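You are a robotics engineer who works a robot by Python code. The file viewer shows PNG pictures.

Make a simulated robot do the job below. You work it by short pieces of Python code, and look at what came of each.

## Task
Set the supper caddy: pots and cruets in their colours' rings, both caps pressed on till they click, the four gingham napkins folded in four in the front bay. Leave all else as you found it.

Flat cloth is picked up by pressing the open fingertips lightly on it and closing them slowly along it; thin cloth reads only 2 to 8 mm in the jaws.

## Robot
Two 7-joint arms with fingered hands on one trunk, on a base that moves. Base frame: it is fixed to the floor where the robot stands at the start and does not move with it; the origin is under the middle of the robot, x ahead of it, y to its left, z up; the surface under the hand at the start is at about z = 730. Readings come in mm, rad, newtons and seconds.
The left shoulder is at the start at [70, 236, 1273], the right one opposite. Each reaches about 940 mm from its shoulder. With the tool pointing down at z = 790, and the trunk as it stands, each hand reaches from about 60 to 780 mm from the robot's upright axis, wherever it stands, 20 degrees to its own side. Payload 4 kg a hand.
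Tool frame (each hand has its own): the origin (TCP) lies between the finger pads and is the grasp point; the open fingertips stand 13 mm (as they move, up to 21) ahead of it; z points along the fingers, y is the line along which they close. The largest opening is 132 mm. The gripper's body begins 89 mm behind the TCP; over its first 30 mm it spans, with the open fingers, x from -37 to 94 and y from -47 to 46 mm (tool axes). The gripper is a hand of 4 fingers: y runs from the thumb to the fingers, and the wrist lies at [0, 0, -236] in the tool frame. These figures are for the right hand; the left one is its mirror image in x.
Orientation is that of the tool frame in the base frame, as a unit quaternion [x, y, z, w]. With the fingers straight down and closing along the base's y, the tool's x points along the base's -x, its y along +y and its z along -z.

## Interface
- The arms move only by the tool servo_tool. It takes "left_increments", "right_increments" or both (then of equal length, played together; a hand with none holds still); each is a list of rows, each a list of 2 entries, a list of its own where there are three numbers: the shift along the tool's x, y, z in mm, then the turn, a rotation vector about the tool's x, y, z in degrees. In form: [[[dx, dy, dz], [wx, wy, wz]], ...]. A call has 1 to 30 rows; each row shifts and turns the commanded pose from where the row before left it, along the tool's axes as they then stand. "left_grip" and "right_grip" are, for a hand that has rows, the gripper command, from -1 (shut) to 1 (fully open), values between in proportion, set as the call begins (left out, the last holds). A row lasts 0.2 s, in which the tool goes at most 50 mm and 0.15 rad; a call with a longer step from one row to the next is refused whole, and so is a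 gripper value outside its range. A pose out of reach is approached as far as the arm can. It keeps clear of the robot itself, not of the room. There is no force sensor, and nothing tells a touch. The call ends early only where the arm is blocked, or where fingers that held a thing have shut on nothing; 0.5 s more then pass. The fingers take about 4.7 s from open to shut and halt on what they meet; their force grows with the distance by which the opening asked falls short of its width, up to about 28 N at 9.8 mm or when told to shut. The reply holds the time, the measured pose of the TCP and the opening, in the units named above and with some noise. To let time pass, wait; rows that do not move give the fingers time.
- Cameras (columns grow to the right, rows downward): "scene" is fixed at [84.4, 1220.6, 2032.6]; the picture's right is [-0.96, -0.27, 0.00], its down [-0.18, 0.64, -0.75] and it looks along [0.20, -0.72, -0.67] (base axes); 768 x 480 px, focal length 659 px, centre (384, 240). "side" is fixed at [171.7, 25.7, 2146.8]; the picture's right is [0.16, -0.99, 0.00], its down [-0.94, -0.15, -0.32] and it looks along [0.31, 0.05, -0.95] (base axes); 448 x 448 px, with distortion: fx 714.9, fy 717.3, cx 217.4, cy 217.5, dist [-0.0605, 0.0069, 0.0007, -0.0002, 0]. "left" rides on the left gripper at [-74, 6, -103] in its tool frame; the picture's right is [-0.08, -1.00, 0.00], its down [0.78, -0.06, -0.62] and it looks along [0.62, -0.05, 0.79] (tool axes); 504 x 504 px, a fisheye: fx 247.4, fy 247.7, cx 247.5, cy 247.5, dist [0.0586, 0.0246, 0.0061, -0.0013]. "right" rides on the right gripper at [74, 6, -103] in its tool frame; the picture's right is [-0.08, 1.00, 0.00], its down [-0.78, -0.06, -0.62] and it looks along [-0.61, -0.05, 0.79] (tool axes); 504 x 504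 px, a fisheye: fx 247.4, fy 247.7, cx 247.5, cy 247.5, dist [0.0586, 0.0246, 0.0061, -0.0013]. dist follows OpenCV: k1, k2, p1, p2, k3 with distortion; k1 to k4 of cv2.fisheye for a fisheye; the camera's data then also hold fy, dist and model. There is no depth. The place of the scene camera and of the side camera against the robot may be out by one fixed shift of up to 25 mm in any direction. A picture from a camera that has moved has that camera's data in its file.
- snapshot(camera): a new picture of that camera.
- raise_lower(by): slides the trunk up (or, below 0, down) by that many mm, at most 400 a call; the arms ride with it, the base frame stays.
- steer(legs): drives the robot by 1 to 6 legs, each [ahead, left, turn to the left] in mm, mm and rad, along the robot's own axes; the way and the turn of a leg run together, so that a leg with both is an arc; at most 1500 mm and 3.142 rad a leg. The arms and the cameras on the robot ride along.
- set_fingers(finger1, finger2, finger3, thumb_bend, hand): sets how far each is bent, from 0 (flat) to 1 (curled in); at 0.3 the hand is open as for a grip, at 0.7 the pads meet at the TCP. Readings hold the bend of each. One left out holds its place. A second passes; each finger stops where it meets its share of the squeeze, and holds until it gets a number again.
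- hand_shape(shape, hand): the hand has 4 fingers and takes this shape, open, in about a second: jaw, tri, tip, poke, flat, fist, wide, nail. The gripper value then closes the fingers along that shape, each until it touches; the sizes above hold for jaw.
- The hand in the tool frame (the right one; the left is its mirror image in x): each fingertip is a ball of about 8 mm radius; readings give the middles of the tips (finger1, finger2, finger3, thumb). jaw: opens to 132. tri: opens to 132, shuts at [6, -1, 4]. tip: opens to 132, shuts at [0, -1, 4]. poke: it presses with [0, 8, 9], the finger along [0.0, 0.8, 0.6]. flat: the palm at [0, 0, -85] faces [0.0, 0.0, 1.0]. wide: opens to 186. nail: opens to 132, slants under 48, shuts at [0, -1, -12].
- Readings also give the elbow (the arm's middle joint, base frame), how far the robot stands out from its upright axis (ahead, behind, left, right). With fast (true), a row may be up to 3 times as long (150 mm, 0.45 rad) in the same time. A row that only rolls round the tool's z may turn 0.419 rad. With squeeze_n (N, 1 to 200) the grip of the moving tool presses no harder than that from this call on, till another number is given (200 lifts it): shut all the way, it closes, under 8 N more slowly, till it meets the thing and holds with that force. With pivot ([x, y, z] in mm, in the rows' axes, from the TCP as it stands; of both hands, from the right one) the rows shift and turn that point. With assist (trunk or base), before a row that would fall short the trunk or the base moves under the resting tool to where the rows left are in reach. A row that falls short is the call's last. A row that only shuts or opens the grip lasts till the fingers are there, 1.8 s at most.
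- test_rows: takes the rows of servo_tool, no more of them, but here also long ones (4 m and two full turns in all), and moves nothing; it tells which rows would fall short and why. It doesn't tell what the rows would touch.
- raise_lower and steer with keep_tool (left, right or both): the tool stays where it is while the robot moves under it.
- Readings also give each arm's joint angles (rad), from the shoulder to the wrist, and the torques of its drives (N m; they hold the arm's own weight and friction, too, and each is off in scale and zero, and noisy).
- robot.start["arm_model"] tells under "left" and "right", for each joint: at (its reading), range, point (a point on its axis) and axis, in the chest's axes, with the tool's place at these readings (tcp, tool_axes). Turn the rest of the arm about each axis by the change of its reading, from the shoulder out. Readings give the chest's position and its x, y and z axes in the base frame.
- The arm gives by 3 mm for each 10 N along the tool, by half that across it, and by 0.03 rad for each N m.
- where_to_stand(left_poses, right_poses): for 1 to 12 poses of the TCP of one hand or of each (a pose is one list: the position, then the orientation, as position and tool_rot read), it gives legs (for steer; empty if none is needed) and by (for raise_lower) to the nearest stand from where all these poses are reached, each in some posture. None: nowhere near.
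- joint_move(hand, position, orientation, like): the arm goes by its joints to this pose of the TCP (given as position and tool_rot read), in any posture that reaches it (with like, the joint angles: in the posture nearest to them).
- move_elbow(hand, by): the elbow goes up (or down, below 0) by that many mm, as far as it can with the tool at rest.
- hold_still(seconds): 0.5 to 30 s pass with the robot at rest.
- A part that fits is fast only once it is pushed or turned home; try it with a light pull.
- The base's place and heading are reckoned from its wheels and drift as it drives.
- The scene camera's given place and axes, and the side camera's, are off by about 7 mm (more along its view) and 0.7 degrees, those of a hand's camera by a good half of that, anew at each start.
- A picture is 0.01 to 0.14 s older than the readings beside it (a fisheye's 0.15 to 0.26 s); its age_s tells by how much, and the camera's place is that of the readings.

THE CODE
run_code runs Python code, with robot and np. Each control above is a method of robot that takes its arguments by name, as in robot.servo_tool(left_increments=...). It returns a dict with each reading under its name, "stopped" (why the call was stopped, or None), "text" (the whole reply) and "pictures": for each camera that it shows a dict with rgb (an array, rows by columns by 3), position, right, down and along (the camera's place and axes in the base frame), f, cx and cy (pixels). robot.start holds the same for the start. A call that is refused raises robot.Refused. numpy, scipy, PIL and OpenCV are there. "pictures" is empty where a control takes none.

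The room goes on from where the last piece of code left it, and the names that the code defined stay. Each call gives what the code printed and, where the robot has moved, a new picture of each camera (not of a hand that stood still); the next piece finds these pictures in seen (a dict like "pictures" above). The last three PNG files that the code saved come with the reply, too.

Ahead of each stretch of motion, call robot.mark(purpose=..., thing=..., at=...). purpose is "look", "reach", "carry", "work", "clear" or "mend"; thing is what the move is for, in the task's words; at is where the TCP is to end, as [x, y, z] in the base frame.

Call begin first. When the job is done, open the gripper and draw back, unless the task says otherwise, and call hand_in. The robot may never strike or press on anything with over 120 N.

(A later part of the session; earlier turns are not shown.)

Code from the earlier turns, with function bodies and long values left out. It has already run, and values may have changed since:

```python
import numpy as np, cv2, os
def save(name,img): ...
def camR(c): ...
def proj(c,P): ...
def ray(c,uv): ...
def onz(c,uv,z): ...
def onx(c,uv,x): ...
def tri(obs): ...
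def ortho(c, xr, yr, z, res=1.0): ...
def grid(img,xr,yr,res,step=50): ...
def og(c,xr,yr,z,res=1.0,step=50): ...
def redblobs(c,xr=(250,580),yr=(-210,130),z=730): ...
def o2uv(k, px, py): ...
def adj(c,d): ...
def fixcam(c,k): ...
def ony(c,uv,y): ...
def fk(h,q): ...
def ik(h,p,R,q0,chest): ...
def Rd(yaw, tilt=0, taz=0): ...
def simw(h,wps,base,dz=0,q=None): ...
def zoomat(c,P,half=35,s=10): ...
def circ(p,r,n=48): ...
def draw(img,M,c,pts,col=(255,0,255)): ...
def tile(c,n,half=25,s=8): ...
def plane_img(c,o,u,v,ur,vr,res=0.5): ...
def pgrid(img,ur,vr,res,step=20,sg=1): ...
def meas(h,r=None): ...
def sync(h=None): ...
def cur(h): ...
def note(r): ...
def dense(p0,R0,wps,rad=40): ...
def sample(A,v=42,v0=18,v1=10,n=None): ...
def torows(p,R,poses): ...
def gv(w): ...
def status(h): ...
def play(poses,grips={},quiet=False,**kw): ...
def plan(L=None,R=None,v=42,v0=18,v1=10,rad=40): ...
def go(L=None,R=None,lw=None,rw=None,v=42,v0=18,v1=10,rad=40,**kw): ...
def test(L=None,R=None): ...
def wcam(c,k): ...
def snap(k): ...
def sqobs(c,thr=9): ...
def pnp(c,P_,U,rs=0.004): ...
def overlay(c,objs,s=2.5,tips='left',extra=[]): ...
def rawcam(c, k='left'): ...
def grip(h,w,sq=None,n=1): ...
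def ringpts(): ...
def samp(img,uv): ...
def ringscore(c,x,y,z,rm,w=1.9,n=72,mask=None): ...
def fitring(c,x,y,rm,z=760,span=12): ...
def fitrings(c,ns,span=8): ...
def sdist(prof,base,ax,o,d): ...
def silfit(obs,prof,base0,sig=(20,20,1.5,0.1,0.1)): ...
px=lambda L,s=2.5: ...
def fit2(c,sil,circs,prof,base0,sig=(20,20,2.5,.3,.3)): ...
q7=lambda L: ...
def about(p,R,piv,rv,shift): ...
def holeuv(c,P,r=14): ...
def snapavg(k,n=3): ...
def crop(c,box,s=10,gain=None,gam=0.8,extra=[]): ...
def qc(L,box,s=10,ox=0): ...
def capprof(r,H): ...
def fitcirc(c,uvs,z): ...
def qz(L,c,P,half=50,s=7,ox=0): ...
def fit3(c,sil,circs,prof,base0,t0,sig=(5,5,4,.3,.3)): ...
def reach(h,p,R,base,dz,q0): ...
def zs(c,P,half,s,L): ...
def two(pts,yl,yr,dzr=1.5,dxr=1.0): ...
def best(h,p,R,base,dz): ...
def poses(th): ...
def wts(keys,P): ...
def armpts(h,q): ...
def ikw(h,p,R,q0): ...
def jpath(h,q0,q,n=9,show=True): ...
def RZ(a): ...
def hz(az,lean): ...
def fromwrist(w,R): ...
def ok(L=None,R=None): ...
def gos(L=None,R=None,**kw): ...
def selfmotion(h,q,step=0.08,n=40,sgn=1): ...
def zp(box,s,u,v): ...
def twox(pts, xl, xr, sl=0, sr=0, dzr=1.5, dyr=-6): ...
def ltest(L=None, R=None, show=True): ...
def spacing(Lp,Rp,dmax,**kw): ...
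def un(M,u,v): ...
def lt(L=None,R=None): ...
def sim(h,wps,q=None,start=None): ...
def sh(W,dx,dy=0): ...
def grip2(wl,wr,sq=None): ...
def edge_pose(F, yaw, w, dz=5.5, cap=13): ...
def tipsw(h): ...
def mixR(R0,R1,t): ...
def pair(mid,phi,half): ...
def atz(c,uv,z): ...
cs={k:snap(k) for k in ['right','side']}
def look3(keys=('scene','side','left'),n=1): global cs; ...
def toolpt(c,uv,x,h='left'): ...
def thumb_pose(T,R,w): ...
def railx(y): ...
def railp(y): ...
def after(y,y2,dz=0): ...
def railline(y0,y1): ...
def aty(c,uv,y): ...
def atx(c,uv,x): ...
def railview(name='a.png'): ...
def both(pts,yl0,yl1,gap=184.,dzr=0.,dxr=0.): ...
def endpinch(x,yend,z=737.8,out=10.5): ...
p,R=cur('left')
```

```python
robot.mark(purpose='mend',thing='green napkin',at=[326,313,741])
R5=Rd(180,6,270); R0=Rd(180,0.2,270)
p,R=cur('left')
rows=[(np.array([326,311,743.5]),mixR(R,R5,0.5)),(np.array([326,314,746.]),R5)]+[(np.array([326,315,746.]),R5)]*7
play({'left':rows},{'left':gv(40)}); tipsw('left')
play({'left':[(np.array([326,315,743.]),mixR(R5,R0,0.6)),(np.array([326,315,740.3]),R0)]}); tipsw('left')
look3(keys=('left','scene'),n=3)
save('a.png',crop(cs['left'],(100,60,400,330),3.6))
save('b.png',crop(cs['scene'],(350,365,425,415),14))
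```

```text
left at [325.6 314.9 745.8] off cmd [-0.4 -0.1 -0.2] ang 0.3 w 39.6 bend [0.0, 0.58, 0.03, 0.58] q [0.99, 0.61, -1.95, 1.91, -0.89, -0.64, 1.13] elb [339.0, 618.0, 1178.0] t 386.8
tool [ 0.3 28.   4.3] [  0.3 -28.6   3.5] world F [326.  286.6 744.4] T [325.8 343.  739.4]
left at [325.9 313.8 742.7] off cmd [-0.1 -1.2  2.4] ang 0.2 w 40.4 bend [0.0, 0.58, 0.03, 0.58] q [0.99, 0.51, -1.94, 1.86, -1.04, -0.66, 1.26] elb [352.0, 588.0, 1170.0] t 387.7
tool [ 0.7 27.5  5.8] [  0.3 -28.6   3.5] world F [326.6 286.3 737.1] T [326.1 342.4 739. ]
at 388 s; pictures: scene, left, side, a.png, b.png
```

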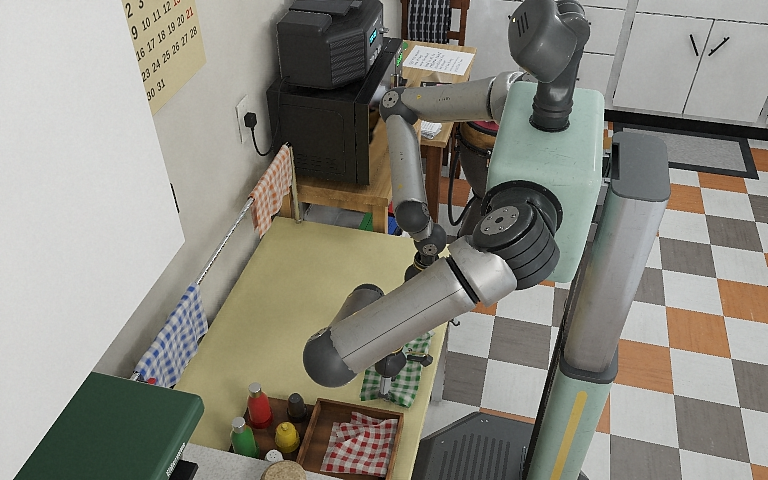

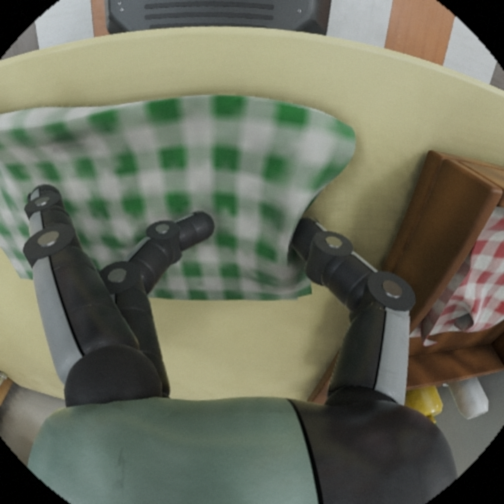

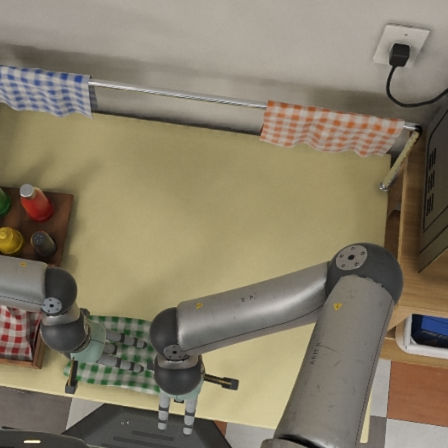

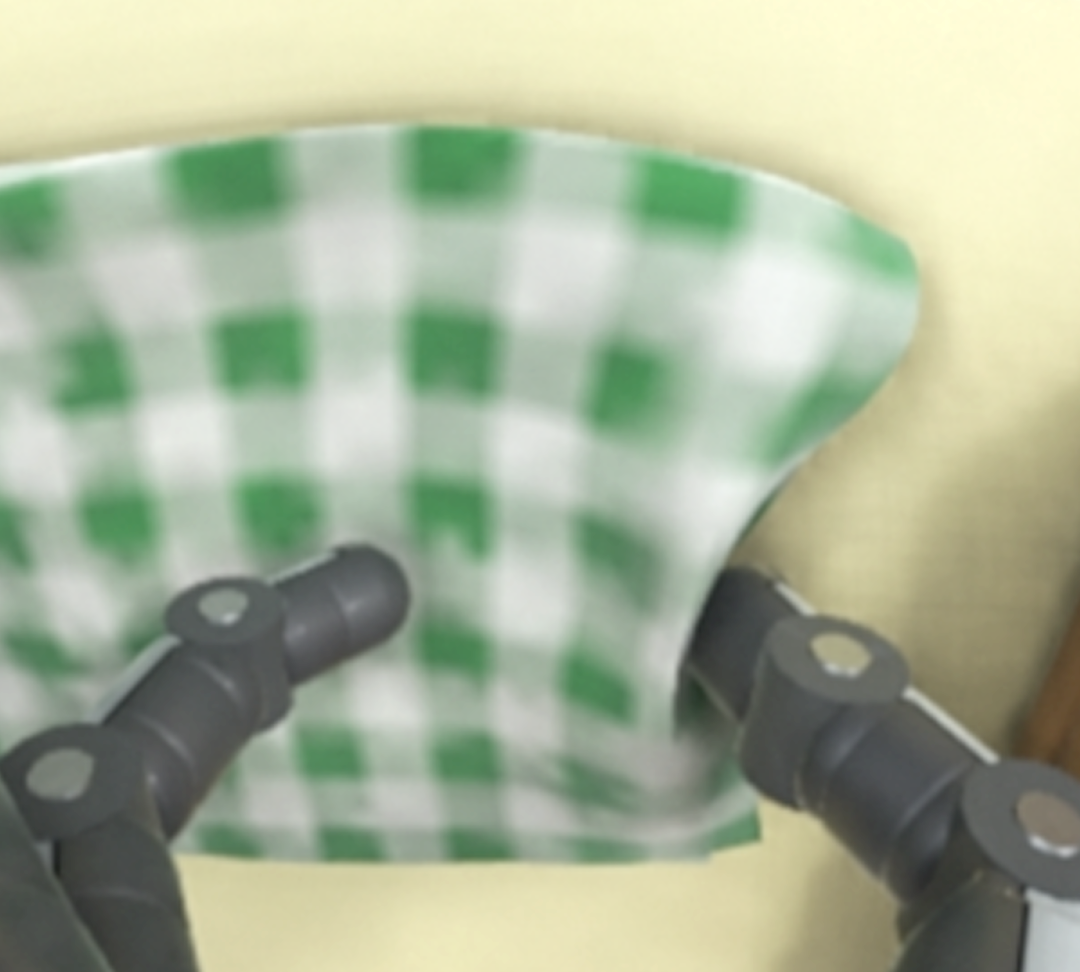

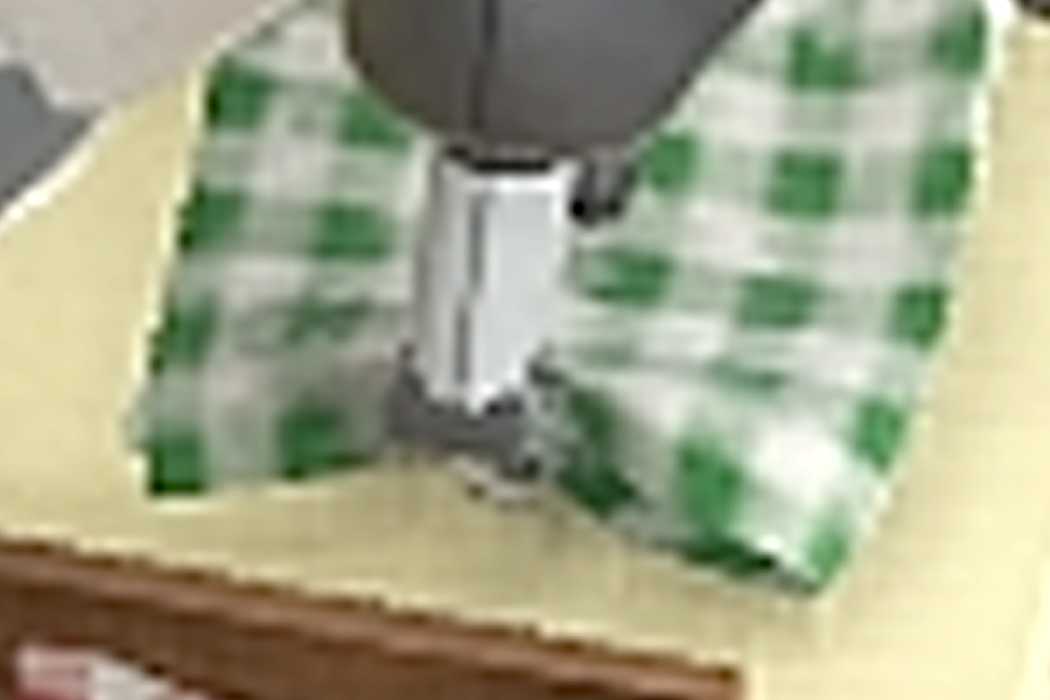

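```python
robot.mark(purpose='reach',thing='green napkin',at=[326,296,740])
ys=[3.5,7,10,13,16,18,19,19,19]
play({'left':[(np.array([326,315-d,740.5]),R0) for d in ys]},{'left':-1},squeeze_n=200); tipsw('left')
look3(keys=('left','scene'),n=3)
save('a.png',crop(cs['left'],(100,60,400,330),3.6))
save('b.png',crop(cs['scene'],(350,365,425,415),14))
```

```text
left at [326.9 296.1 743.3] off cmd [0.9 0.1 2.8] ang 0.1 w 5.2 bend [0.07, 0.72, 0.09, 0.67] q [0.98, 0.46, -1.92, 1.84, -1.08, -0.67, 1.3] elb [358.0, 570.0, 1164.0] t 390.0
tool [-0.2  3.5  3.1] [ -0.3 -13.5   2.9] world F [326.7 292.6 740.2] T [326.6 309.6 740.3]
at 390 s; pictures: scene, left, side, a.png, b.png
```

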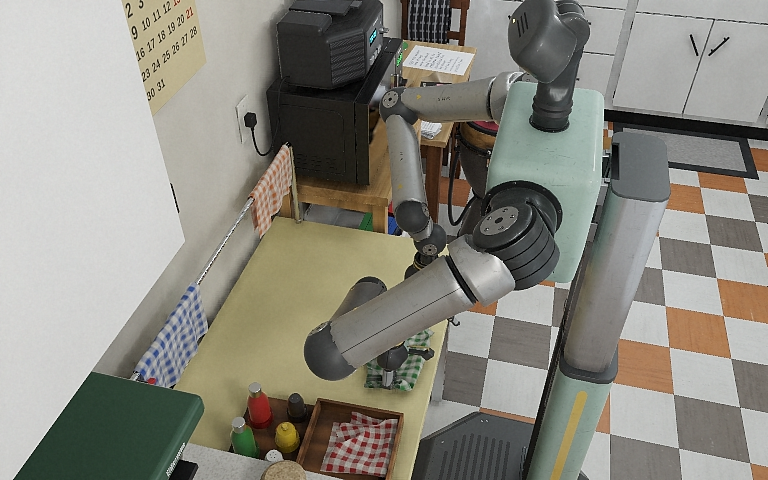

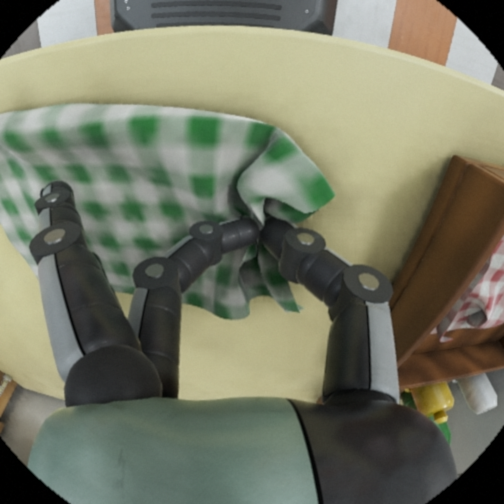

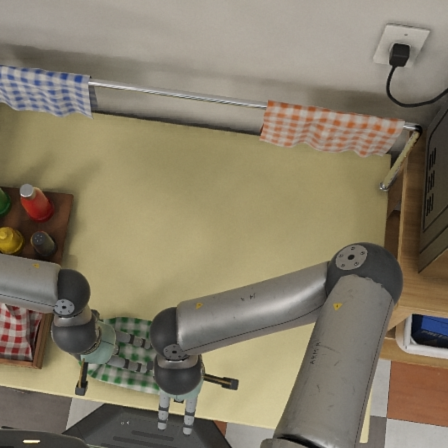

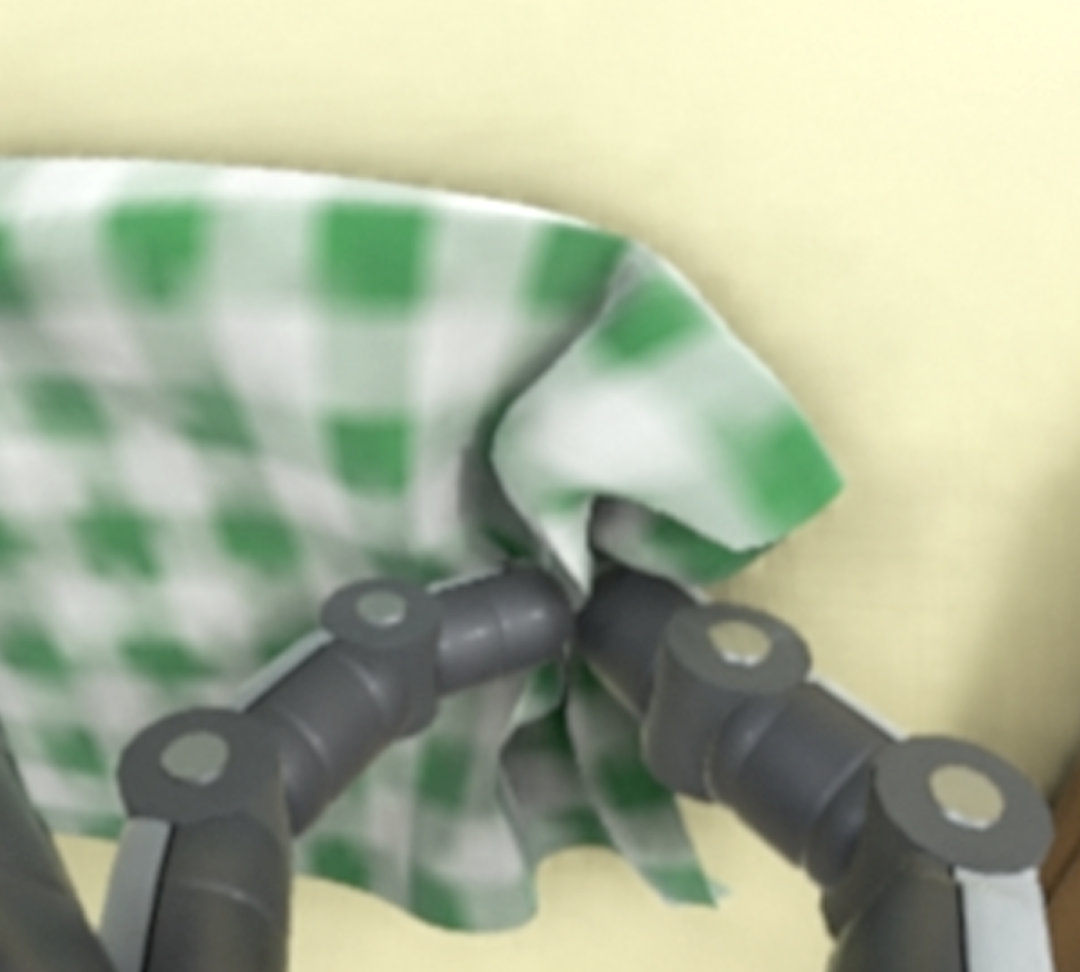

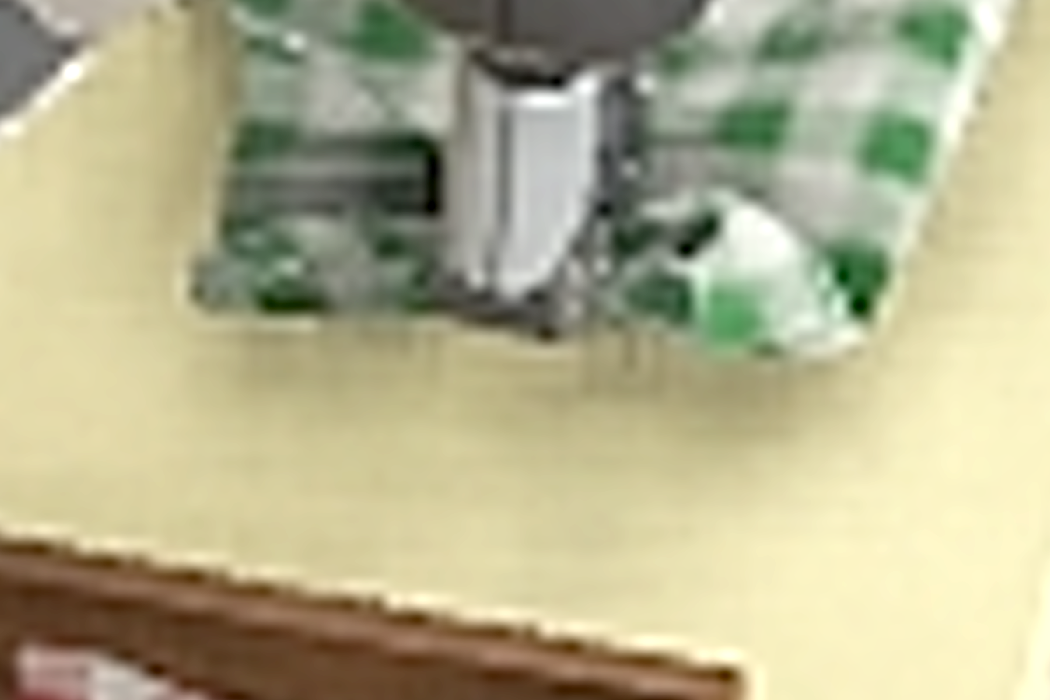

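```python
robot.mark(purpose='carry',thing='green napkin',at=[345,365,803])
gos(L=[((328,305,762),Rd(180)),((345,365,803),Rd(180))],v=20,v0=8,v1=12,rad=25); tipsw('left')
look3(keys=('left','scene','right'),n=3)
save('a.png',crop(cs['left'],(40,60,400,330),3.3))
save('b.png',crop(cs['scene'],(340,330,440,415),10))
save('c.png',crop(cs['right'],(130,130,350,410),3.6))
```

```text
left at [344.7 365.1 803. ] off cmd [-0.3  0.1  0. ] ang 0.4 w 4.8 bend [0.26, 0.72, 0.26, 0.67] q [1.11, 0.69, -1.9, 2.05, -1.14, -0.59, 1.28] elb [346.0, 642.0, 1217.0] t 391.9
tool [-0.2  3.5  3.1] [ -0.6 -13.2   2.6] world F [344.5 361.6 799.9] T [344.  378.3 800.3]
at 392 s; pictures: scene, left, side, a.png, b.png, c.png
```

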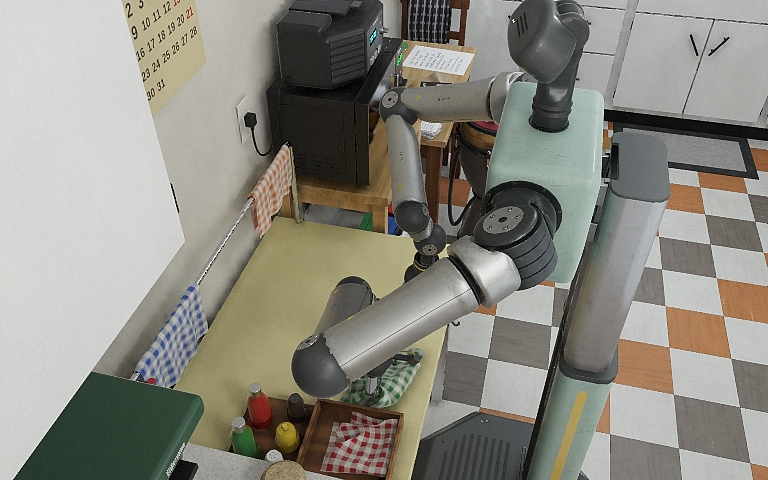

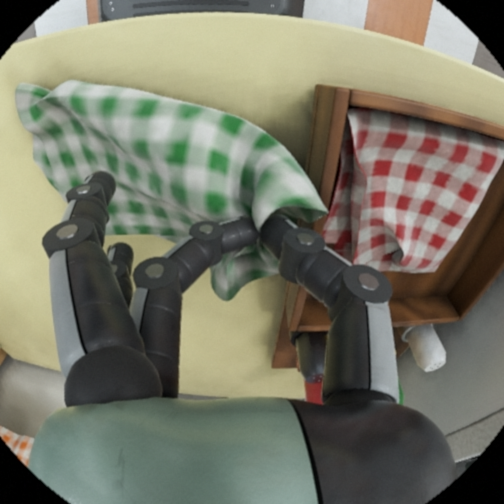

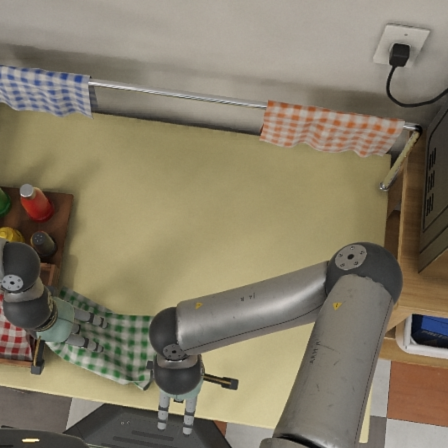

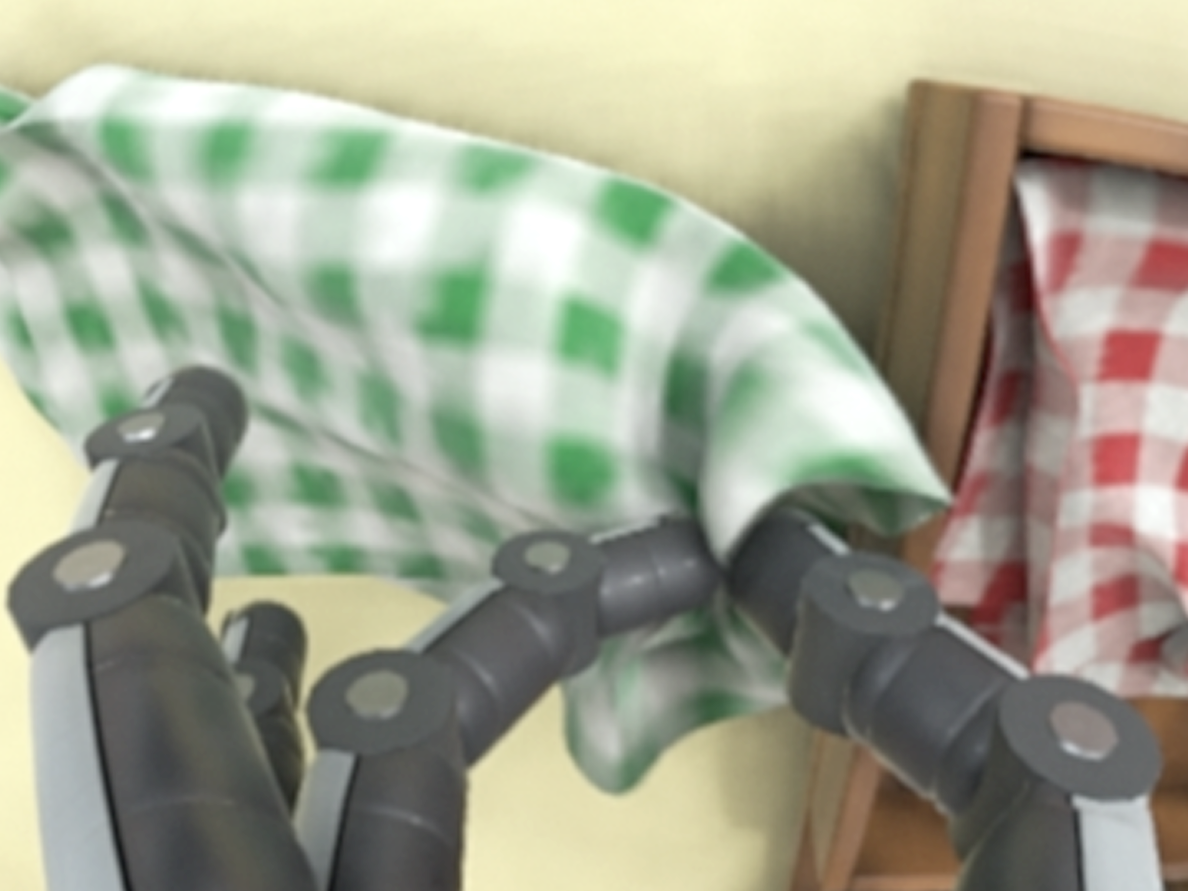

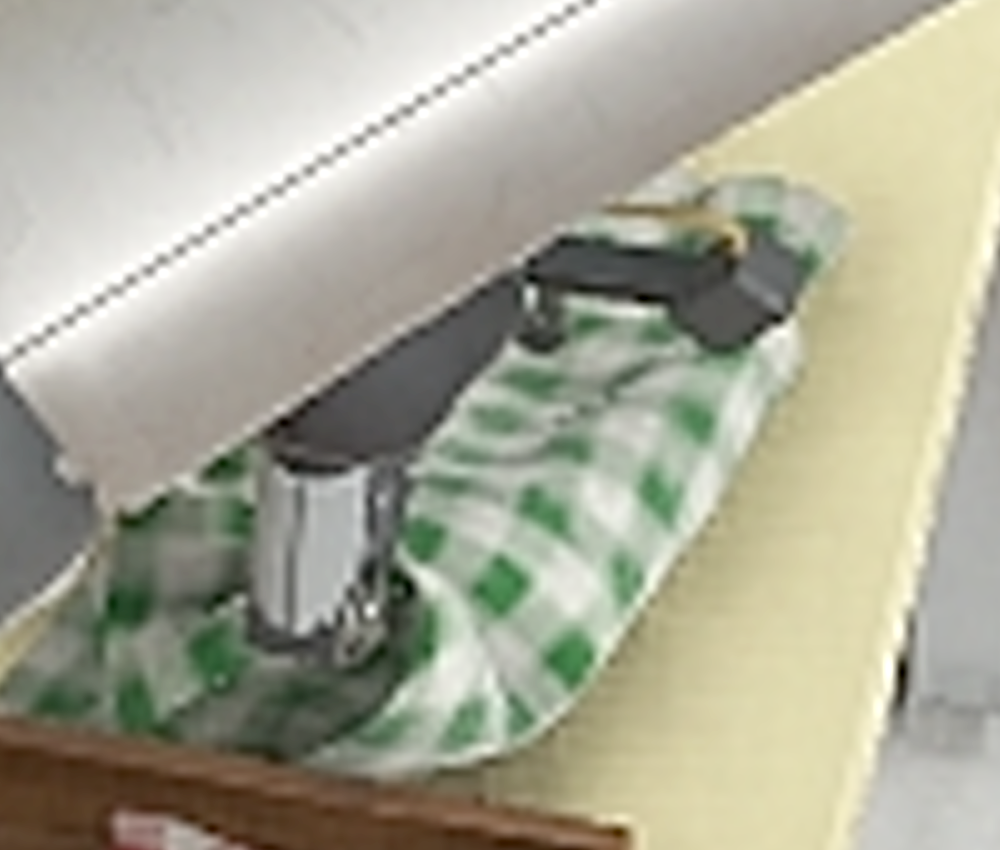

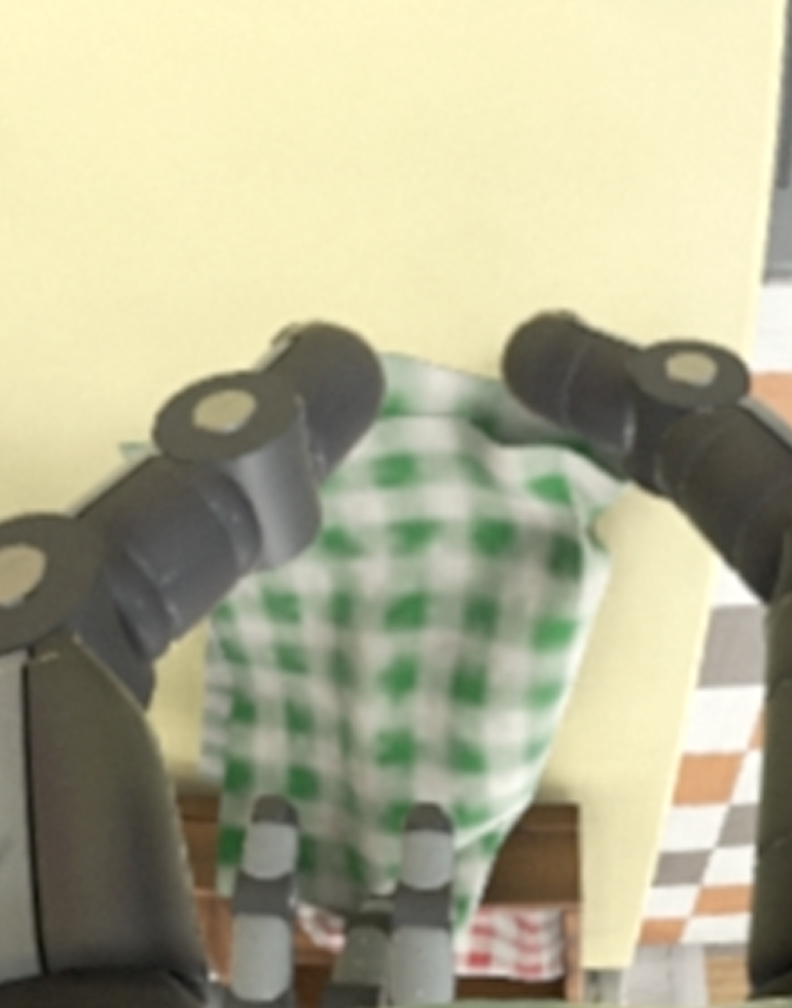

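```python
look3(keys=('left','scene','side'),n=5)
save('a.png',crop(cs['left'],(170,140,380,330),5.5))
save('b.png',crop(cs['scene'],(335,360,425,415),13))
save('c.png',og(cs['side'],(230,460),(120,440),732,0.33,20))
```

```text
at 392 s; pictures: a.png, b.png, c.png
```

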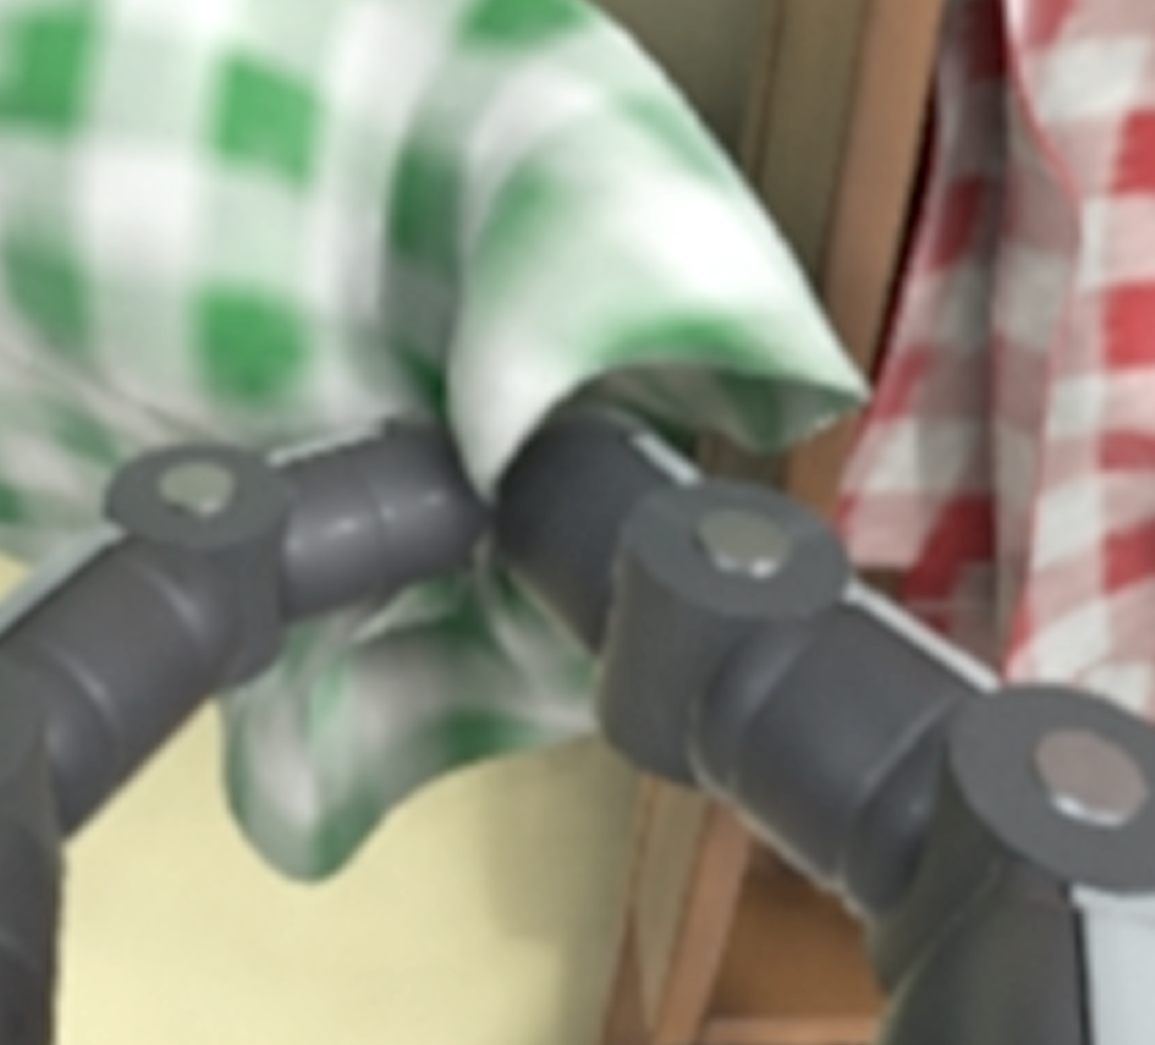

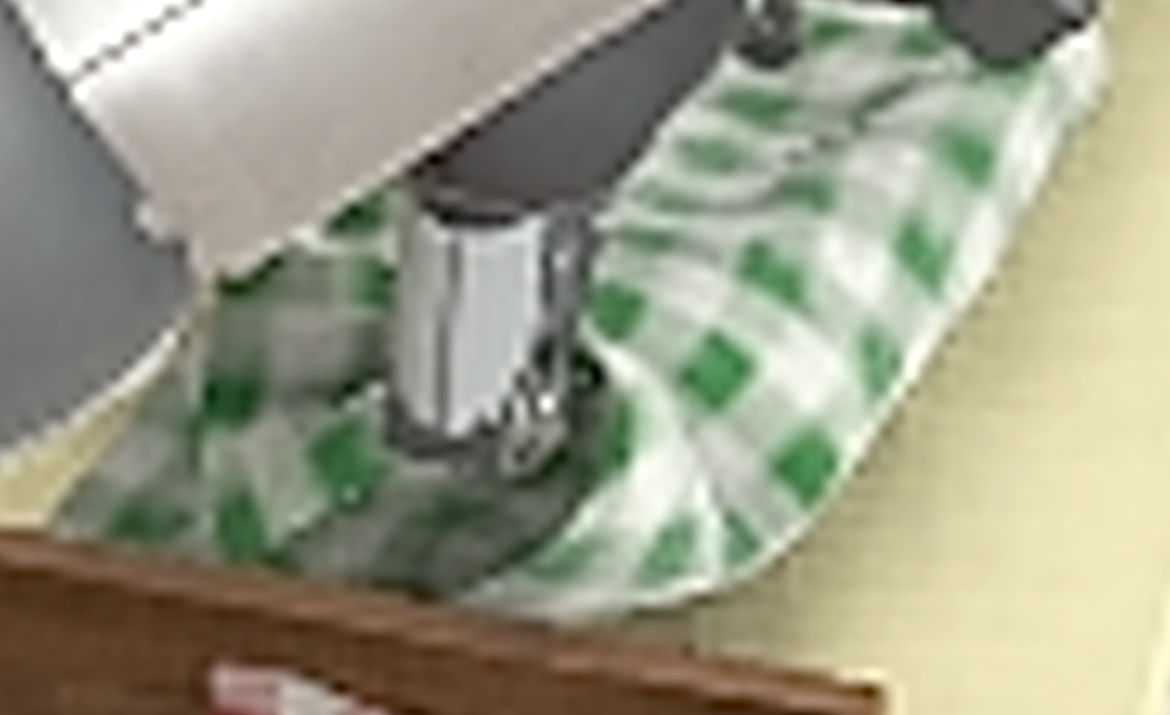

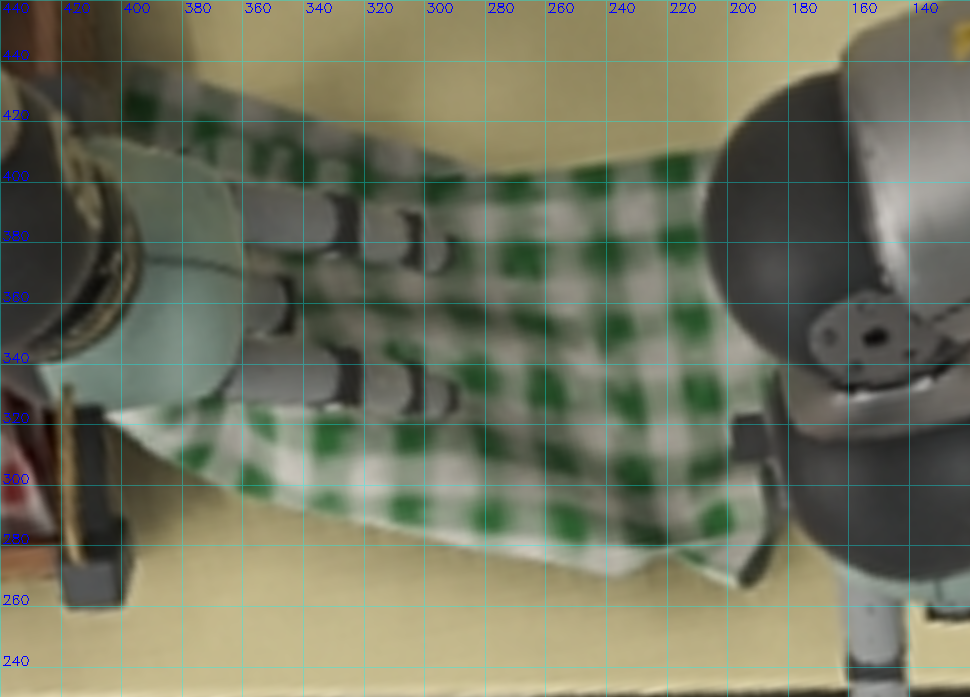

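```python
import linecache,re
ks=sorted([k for k in linecache.cache if re.fullmatch(r'code\d+',k)],key=lambda s:int(s[4:]))
print(len(ks),ks[:3],ks[-3:])
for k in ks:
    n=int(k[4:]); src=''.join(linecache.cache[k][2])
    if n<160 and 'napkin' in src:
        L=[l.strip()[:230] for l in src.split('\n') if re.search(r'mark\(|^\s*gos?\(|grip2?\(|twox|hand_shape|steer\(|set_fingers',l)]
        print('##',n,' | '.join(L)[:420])
```

```text
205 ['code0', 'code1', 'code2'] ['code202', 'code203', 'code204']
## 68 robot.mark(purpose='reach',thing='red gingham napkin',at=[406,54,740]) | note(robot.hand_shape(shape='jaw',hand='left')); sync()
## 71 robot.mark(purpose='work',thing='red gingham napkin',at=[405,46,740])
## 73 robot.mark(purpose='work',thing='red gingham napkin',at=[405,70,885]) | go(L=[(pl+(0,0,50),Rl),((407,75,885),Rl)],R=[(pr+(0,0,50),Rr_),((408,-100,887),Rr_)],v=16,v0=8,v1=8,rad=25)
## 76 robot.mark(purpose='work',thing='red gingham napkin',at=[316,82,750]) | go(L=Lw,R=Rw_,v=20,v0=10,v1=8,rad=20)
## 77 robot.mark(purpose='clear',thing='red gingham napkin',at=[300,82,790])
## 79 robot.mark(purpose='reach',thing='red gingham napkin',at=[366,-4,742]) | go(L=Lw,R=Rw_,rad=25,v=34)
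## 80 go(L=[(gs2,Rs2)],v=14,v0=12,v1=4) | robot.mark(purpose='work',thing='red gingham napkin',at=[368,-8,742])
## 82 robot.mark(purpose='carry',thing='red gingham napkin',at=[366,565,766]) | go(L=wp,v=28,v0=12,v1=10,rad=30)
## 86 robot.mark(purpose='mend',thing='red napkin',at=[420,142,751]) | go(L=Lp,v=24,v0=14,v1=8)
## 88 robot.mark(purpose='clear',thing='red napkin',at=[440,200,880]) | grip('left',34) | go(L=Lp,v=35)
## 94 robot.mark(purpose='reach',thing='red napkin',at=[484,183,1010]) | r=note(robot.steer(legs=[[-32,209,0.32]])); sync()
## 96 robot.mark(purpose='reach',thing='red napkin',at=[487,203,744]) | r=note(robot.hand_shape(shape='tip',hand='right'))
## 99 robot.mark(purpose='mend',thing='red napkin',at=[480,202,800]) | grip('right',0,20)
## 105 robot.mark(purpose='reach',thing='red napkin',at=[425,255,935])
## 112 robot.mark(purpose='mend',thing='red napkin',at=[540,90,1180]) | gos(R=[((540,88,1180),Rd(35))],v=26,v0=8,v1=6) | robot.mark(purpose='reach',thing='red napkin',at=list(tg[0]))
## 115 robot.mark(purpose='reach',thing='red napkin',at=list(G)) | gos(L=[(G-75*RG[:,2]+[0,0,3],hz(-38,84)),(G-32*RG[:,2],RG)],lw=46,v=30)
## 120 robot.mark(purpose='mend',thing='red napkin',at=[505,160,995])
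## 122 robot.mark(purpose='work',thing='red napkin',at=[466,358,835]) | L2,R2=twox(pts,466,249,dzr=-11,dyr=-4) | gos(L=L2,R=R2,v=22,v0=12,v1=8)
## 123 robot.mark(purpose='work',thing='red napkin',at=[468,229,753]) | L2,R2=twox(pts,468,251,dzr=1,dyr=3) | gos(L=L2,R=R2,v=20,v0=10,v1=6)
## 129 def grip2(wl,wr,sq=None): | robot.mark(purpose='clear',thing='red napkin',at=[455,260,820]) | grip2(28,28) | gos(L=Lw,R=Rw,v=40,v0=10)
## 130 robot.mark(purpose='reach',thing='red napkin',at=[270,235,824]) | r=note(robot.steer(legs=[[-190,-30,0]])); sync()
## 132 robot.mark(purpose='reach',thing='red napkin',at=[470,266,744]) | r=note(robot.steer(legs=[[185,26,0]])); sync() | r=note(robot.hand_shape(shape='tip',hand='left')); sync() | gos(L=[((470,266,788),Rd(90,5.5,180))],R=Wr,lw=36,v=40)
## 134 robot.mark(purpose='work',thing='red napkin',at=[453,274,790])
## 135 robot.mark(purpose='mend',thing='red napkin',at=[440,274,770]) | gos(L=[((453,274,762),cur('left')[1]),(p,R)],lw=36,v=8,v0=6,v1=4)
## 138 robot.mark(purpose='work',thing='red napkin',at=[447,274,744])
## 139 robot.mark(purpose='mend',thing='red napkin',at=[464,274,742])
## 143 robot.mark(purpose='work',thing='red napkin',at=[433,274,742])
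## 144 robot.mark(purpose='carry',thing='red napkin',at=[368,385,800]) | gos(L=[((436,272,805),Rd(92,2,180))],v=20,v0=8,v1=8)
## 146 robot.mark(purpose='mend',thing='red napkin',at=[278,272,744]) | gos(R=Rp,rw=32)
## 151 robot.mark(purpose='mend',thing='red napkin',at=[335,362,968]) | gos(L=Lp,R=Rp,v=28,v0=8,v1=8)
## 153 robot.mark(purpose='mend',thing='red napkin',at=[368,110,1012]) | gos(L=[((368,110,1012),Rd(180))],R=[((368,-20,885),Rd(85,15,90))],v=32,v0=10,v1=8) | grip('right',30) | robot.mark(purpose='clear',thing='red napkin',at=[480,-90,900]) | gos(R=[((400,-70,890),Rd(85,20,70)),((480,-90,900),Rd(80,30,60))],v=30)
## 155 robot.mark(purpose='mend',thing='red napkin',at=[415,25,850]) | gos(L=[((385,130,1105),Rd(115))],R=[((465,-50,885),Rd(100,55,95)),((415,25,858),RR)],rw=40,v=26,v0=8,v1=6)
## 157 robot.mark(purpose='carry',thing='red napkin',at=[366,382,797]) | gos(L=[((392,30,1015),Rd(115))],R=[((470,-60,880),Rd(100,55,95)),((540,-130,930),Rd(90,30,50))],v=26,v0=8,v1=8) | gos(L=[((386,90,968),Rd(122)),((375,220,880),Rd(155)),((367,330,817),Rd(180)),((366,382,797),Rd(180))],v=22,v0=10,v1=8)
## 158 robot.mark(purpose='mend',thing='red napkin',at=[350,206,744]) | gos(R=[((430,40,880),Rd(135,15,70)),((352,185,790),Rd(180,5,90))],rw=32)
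at 392 s; pictures: none, as the robot has not moved
```

```python
robot.mark(purpose='mend',thing='green napkin',at=[338,340,756])
gos(L=[((338,340,756),Rd(180))],v=20,v0=10,v1=8)
grip('left',18)
Lw=[((336,338,785),Rd(178)),((322,348,810),Rd(135)),((305,352,795),Rd(90))]
Rw=[((285,195,795),Rd(90))]
ltest(Lw,Rw)
gos(L=Lw,R=Rw,lw=30,rw=30,v=40,v0=14,v1=10,rad=25)
look3(keys=('left','right','side'),n=3)
save('a.png',np.hstack([cv2.resize(cs[k]['rgb'],None,fx=1.6,fy=1.6,interpolation=cv2.INTER_CUBIC) for k in ('left','right')]))
save('b.png',np.hstack([og(cs[k],(230,460),(120,430),734,0.6,20) for k in ('left','right','side')]))
```

```text
left at [337.3 339.4 755. ] off cmd [-0.7 -0.6 -1. ] ang 0.4 w 4.8 bend [0.26, 0.72, 0.26, 0.67] q [1.01, 0.59, -1.92, 1.9, -1.05, -0.64, 1.22] elb [347.0, 612.0, 1183.0] t 393.2
left grip -> 17.2 [0.01, 0.64, 0.0, 0.65] None t 394.2
Traceback (most recent call last):
  File "code206", line 6, in <module>
    ltest(Lw,Rw)
    ~~~~~^^^^^^^
  File "code118", line 7, in ltest
    t=robot.test_rows(**args)['text']
      ~~~~~~~~~~~~~~~^^^^^^^^
Refused: give rows for one hand, or as many for the one as for the other
at 394 s; pictures: scene, left, side
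```

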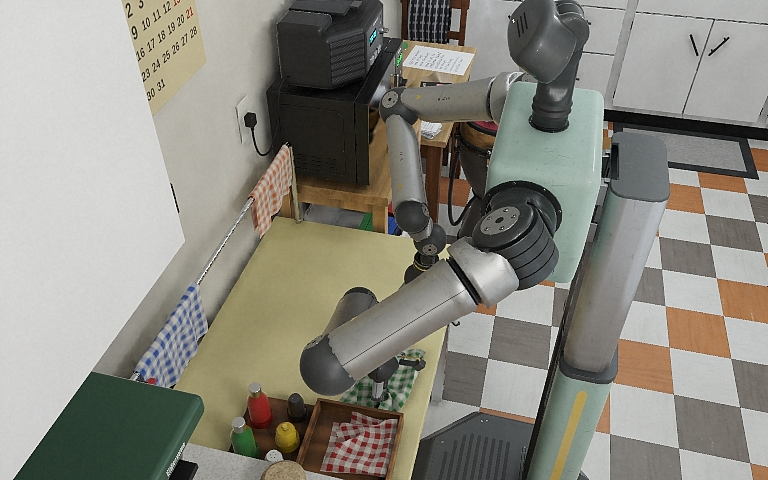

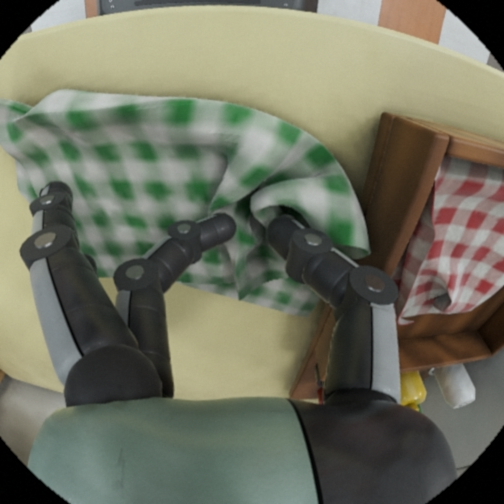

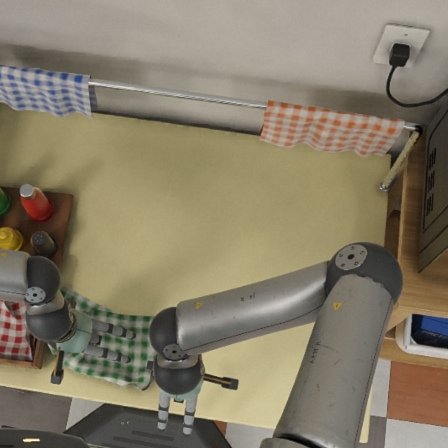

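```python
robot.mark(purpose='mend',thing='green napkin',at=[305,352,795])
gos(L=Lw,R=Rw,lw=30,rw=30,v=40,v0=14,v1=10,rad=25)
look3(keys=('left','right','side'),n=3)
save('a.png',np.hstack([cv2.resize(cs[k]['rgb'],None,fx=1.6,fy=1.6,interpolation=cv2.INTER_CUBIC) for k in ('left','right')]))
save('b.png',np.hstack([og(cs[k],(230,460),(120,430),734,0.6,20) for k in ('left','right','side')]))
```

```text
left at [304.8 352.5 794.7] off cmd [-0.2  0.5 -0.3] ang 0.4 w 27.6 bend [0.0, 0.61, 0.0, 0.61] q [1.2, 0.58, -2.13, 2.11, -1.02, -0.63, -0.15] elb [372.0, 613.0, 1229.0] t 397.5
right at [286.4 196.8 795.3] off cmd [1.4 1.8 0.3] ang 0.3 w 28.8 bend [0.02, 0.61, 0.02, 0.62] q [1.2, 0.08, -2.11, 1.92, -1.16, -0.54, 0.26] elb [414.0, -27.0, 1213.0] t 397.5
at 398 s; pictures: scene, right, left, side, a.png, b.png
```

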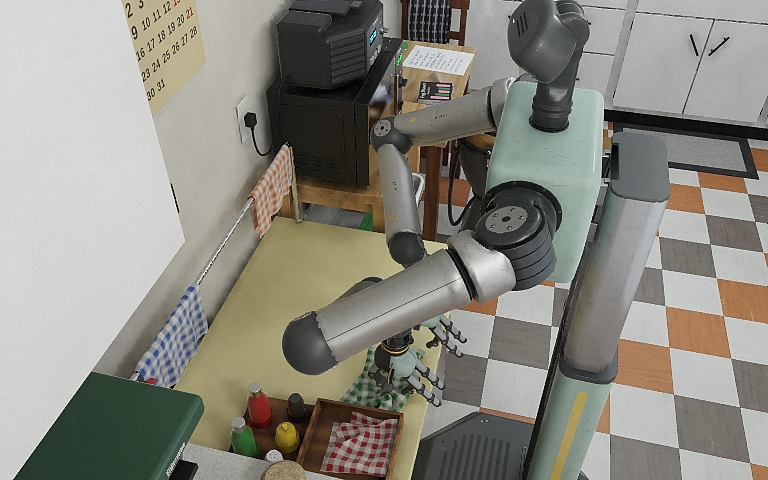

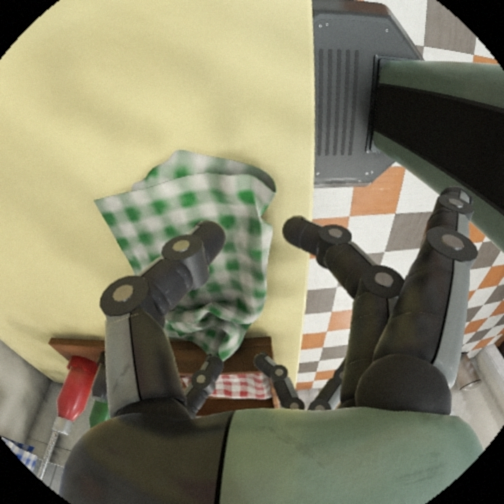

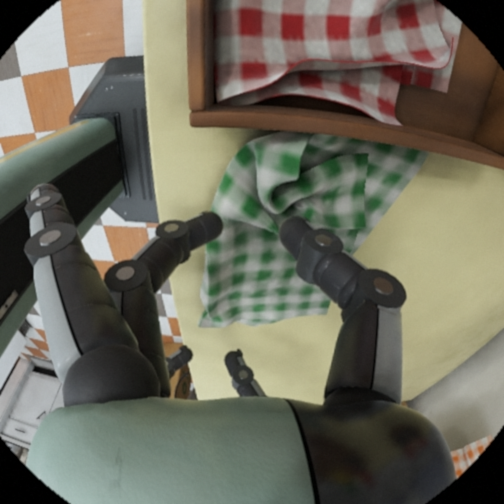

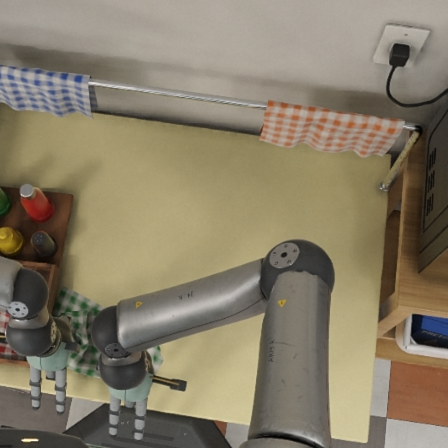

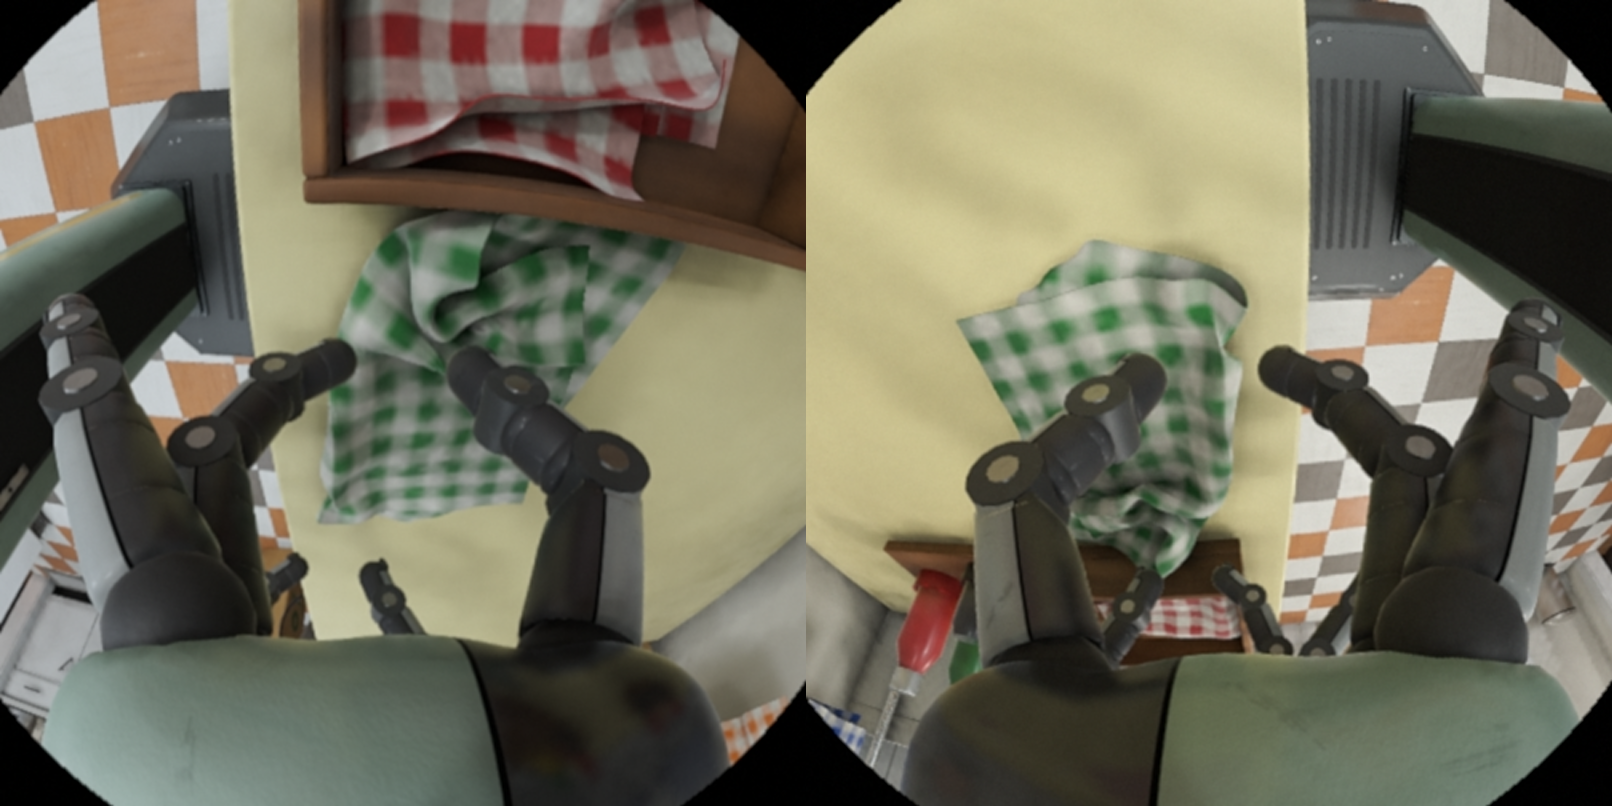

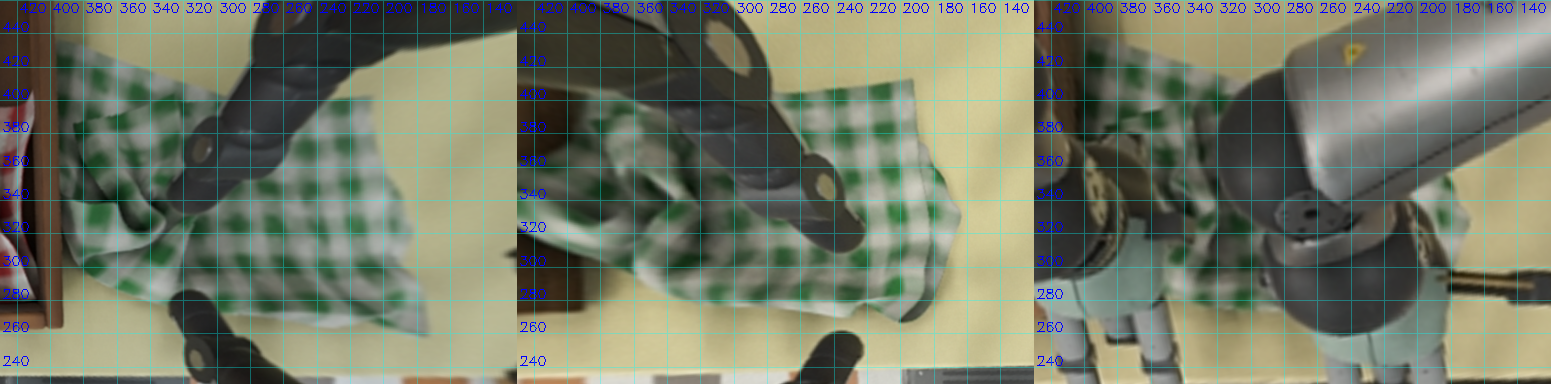

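```python
look3(keys=('left','right','side','scene'),n=4)
save('a.png',crop(cs['left'],(180,110,440,340),5))
save('b.png',crop(cs['right'],(80,130,320,370),5))
save('c.png',np.hstack([og(cs['left'],(250,440),(260,420),740,0.25,20),og(cs['right'],(250,440),(140,300),736,0.25,20)]))
```

```text
at 398 s; pictures: a.png, b.png, c.png
```

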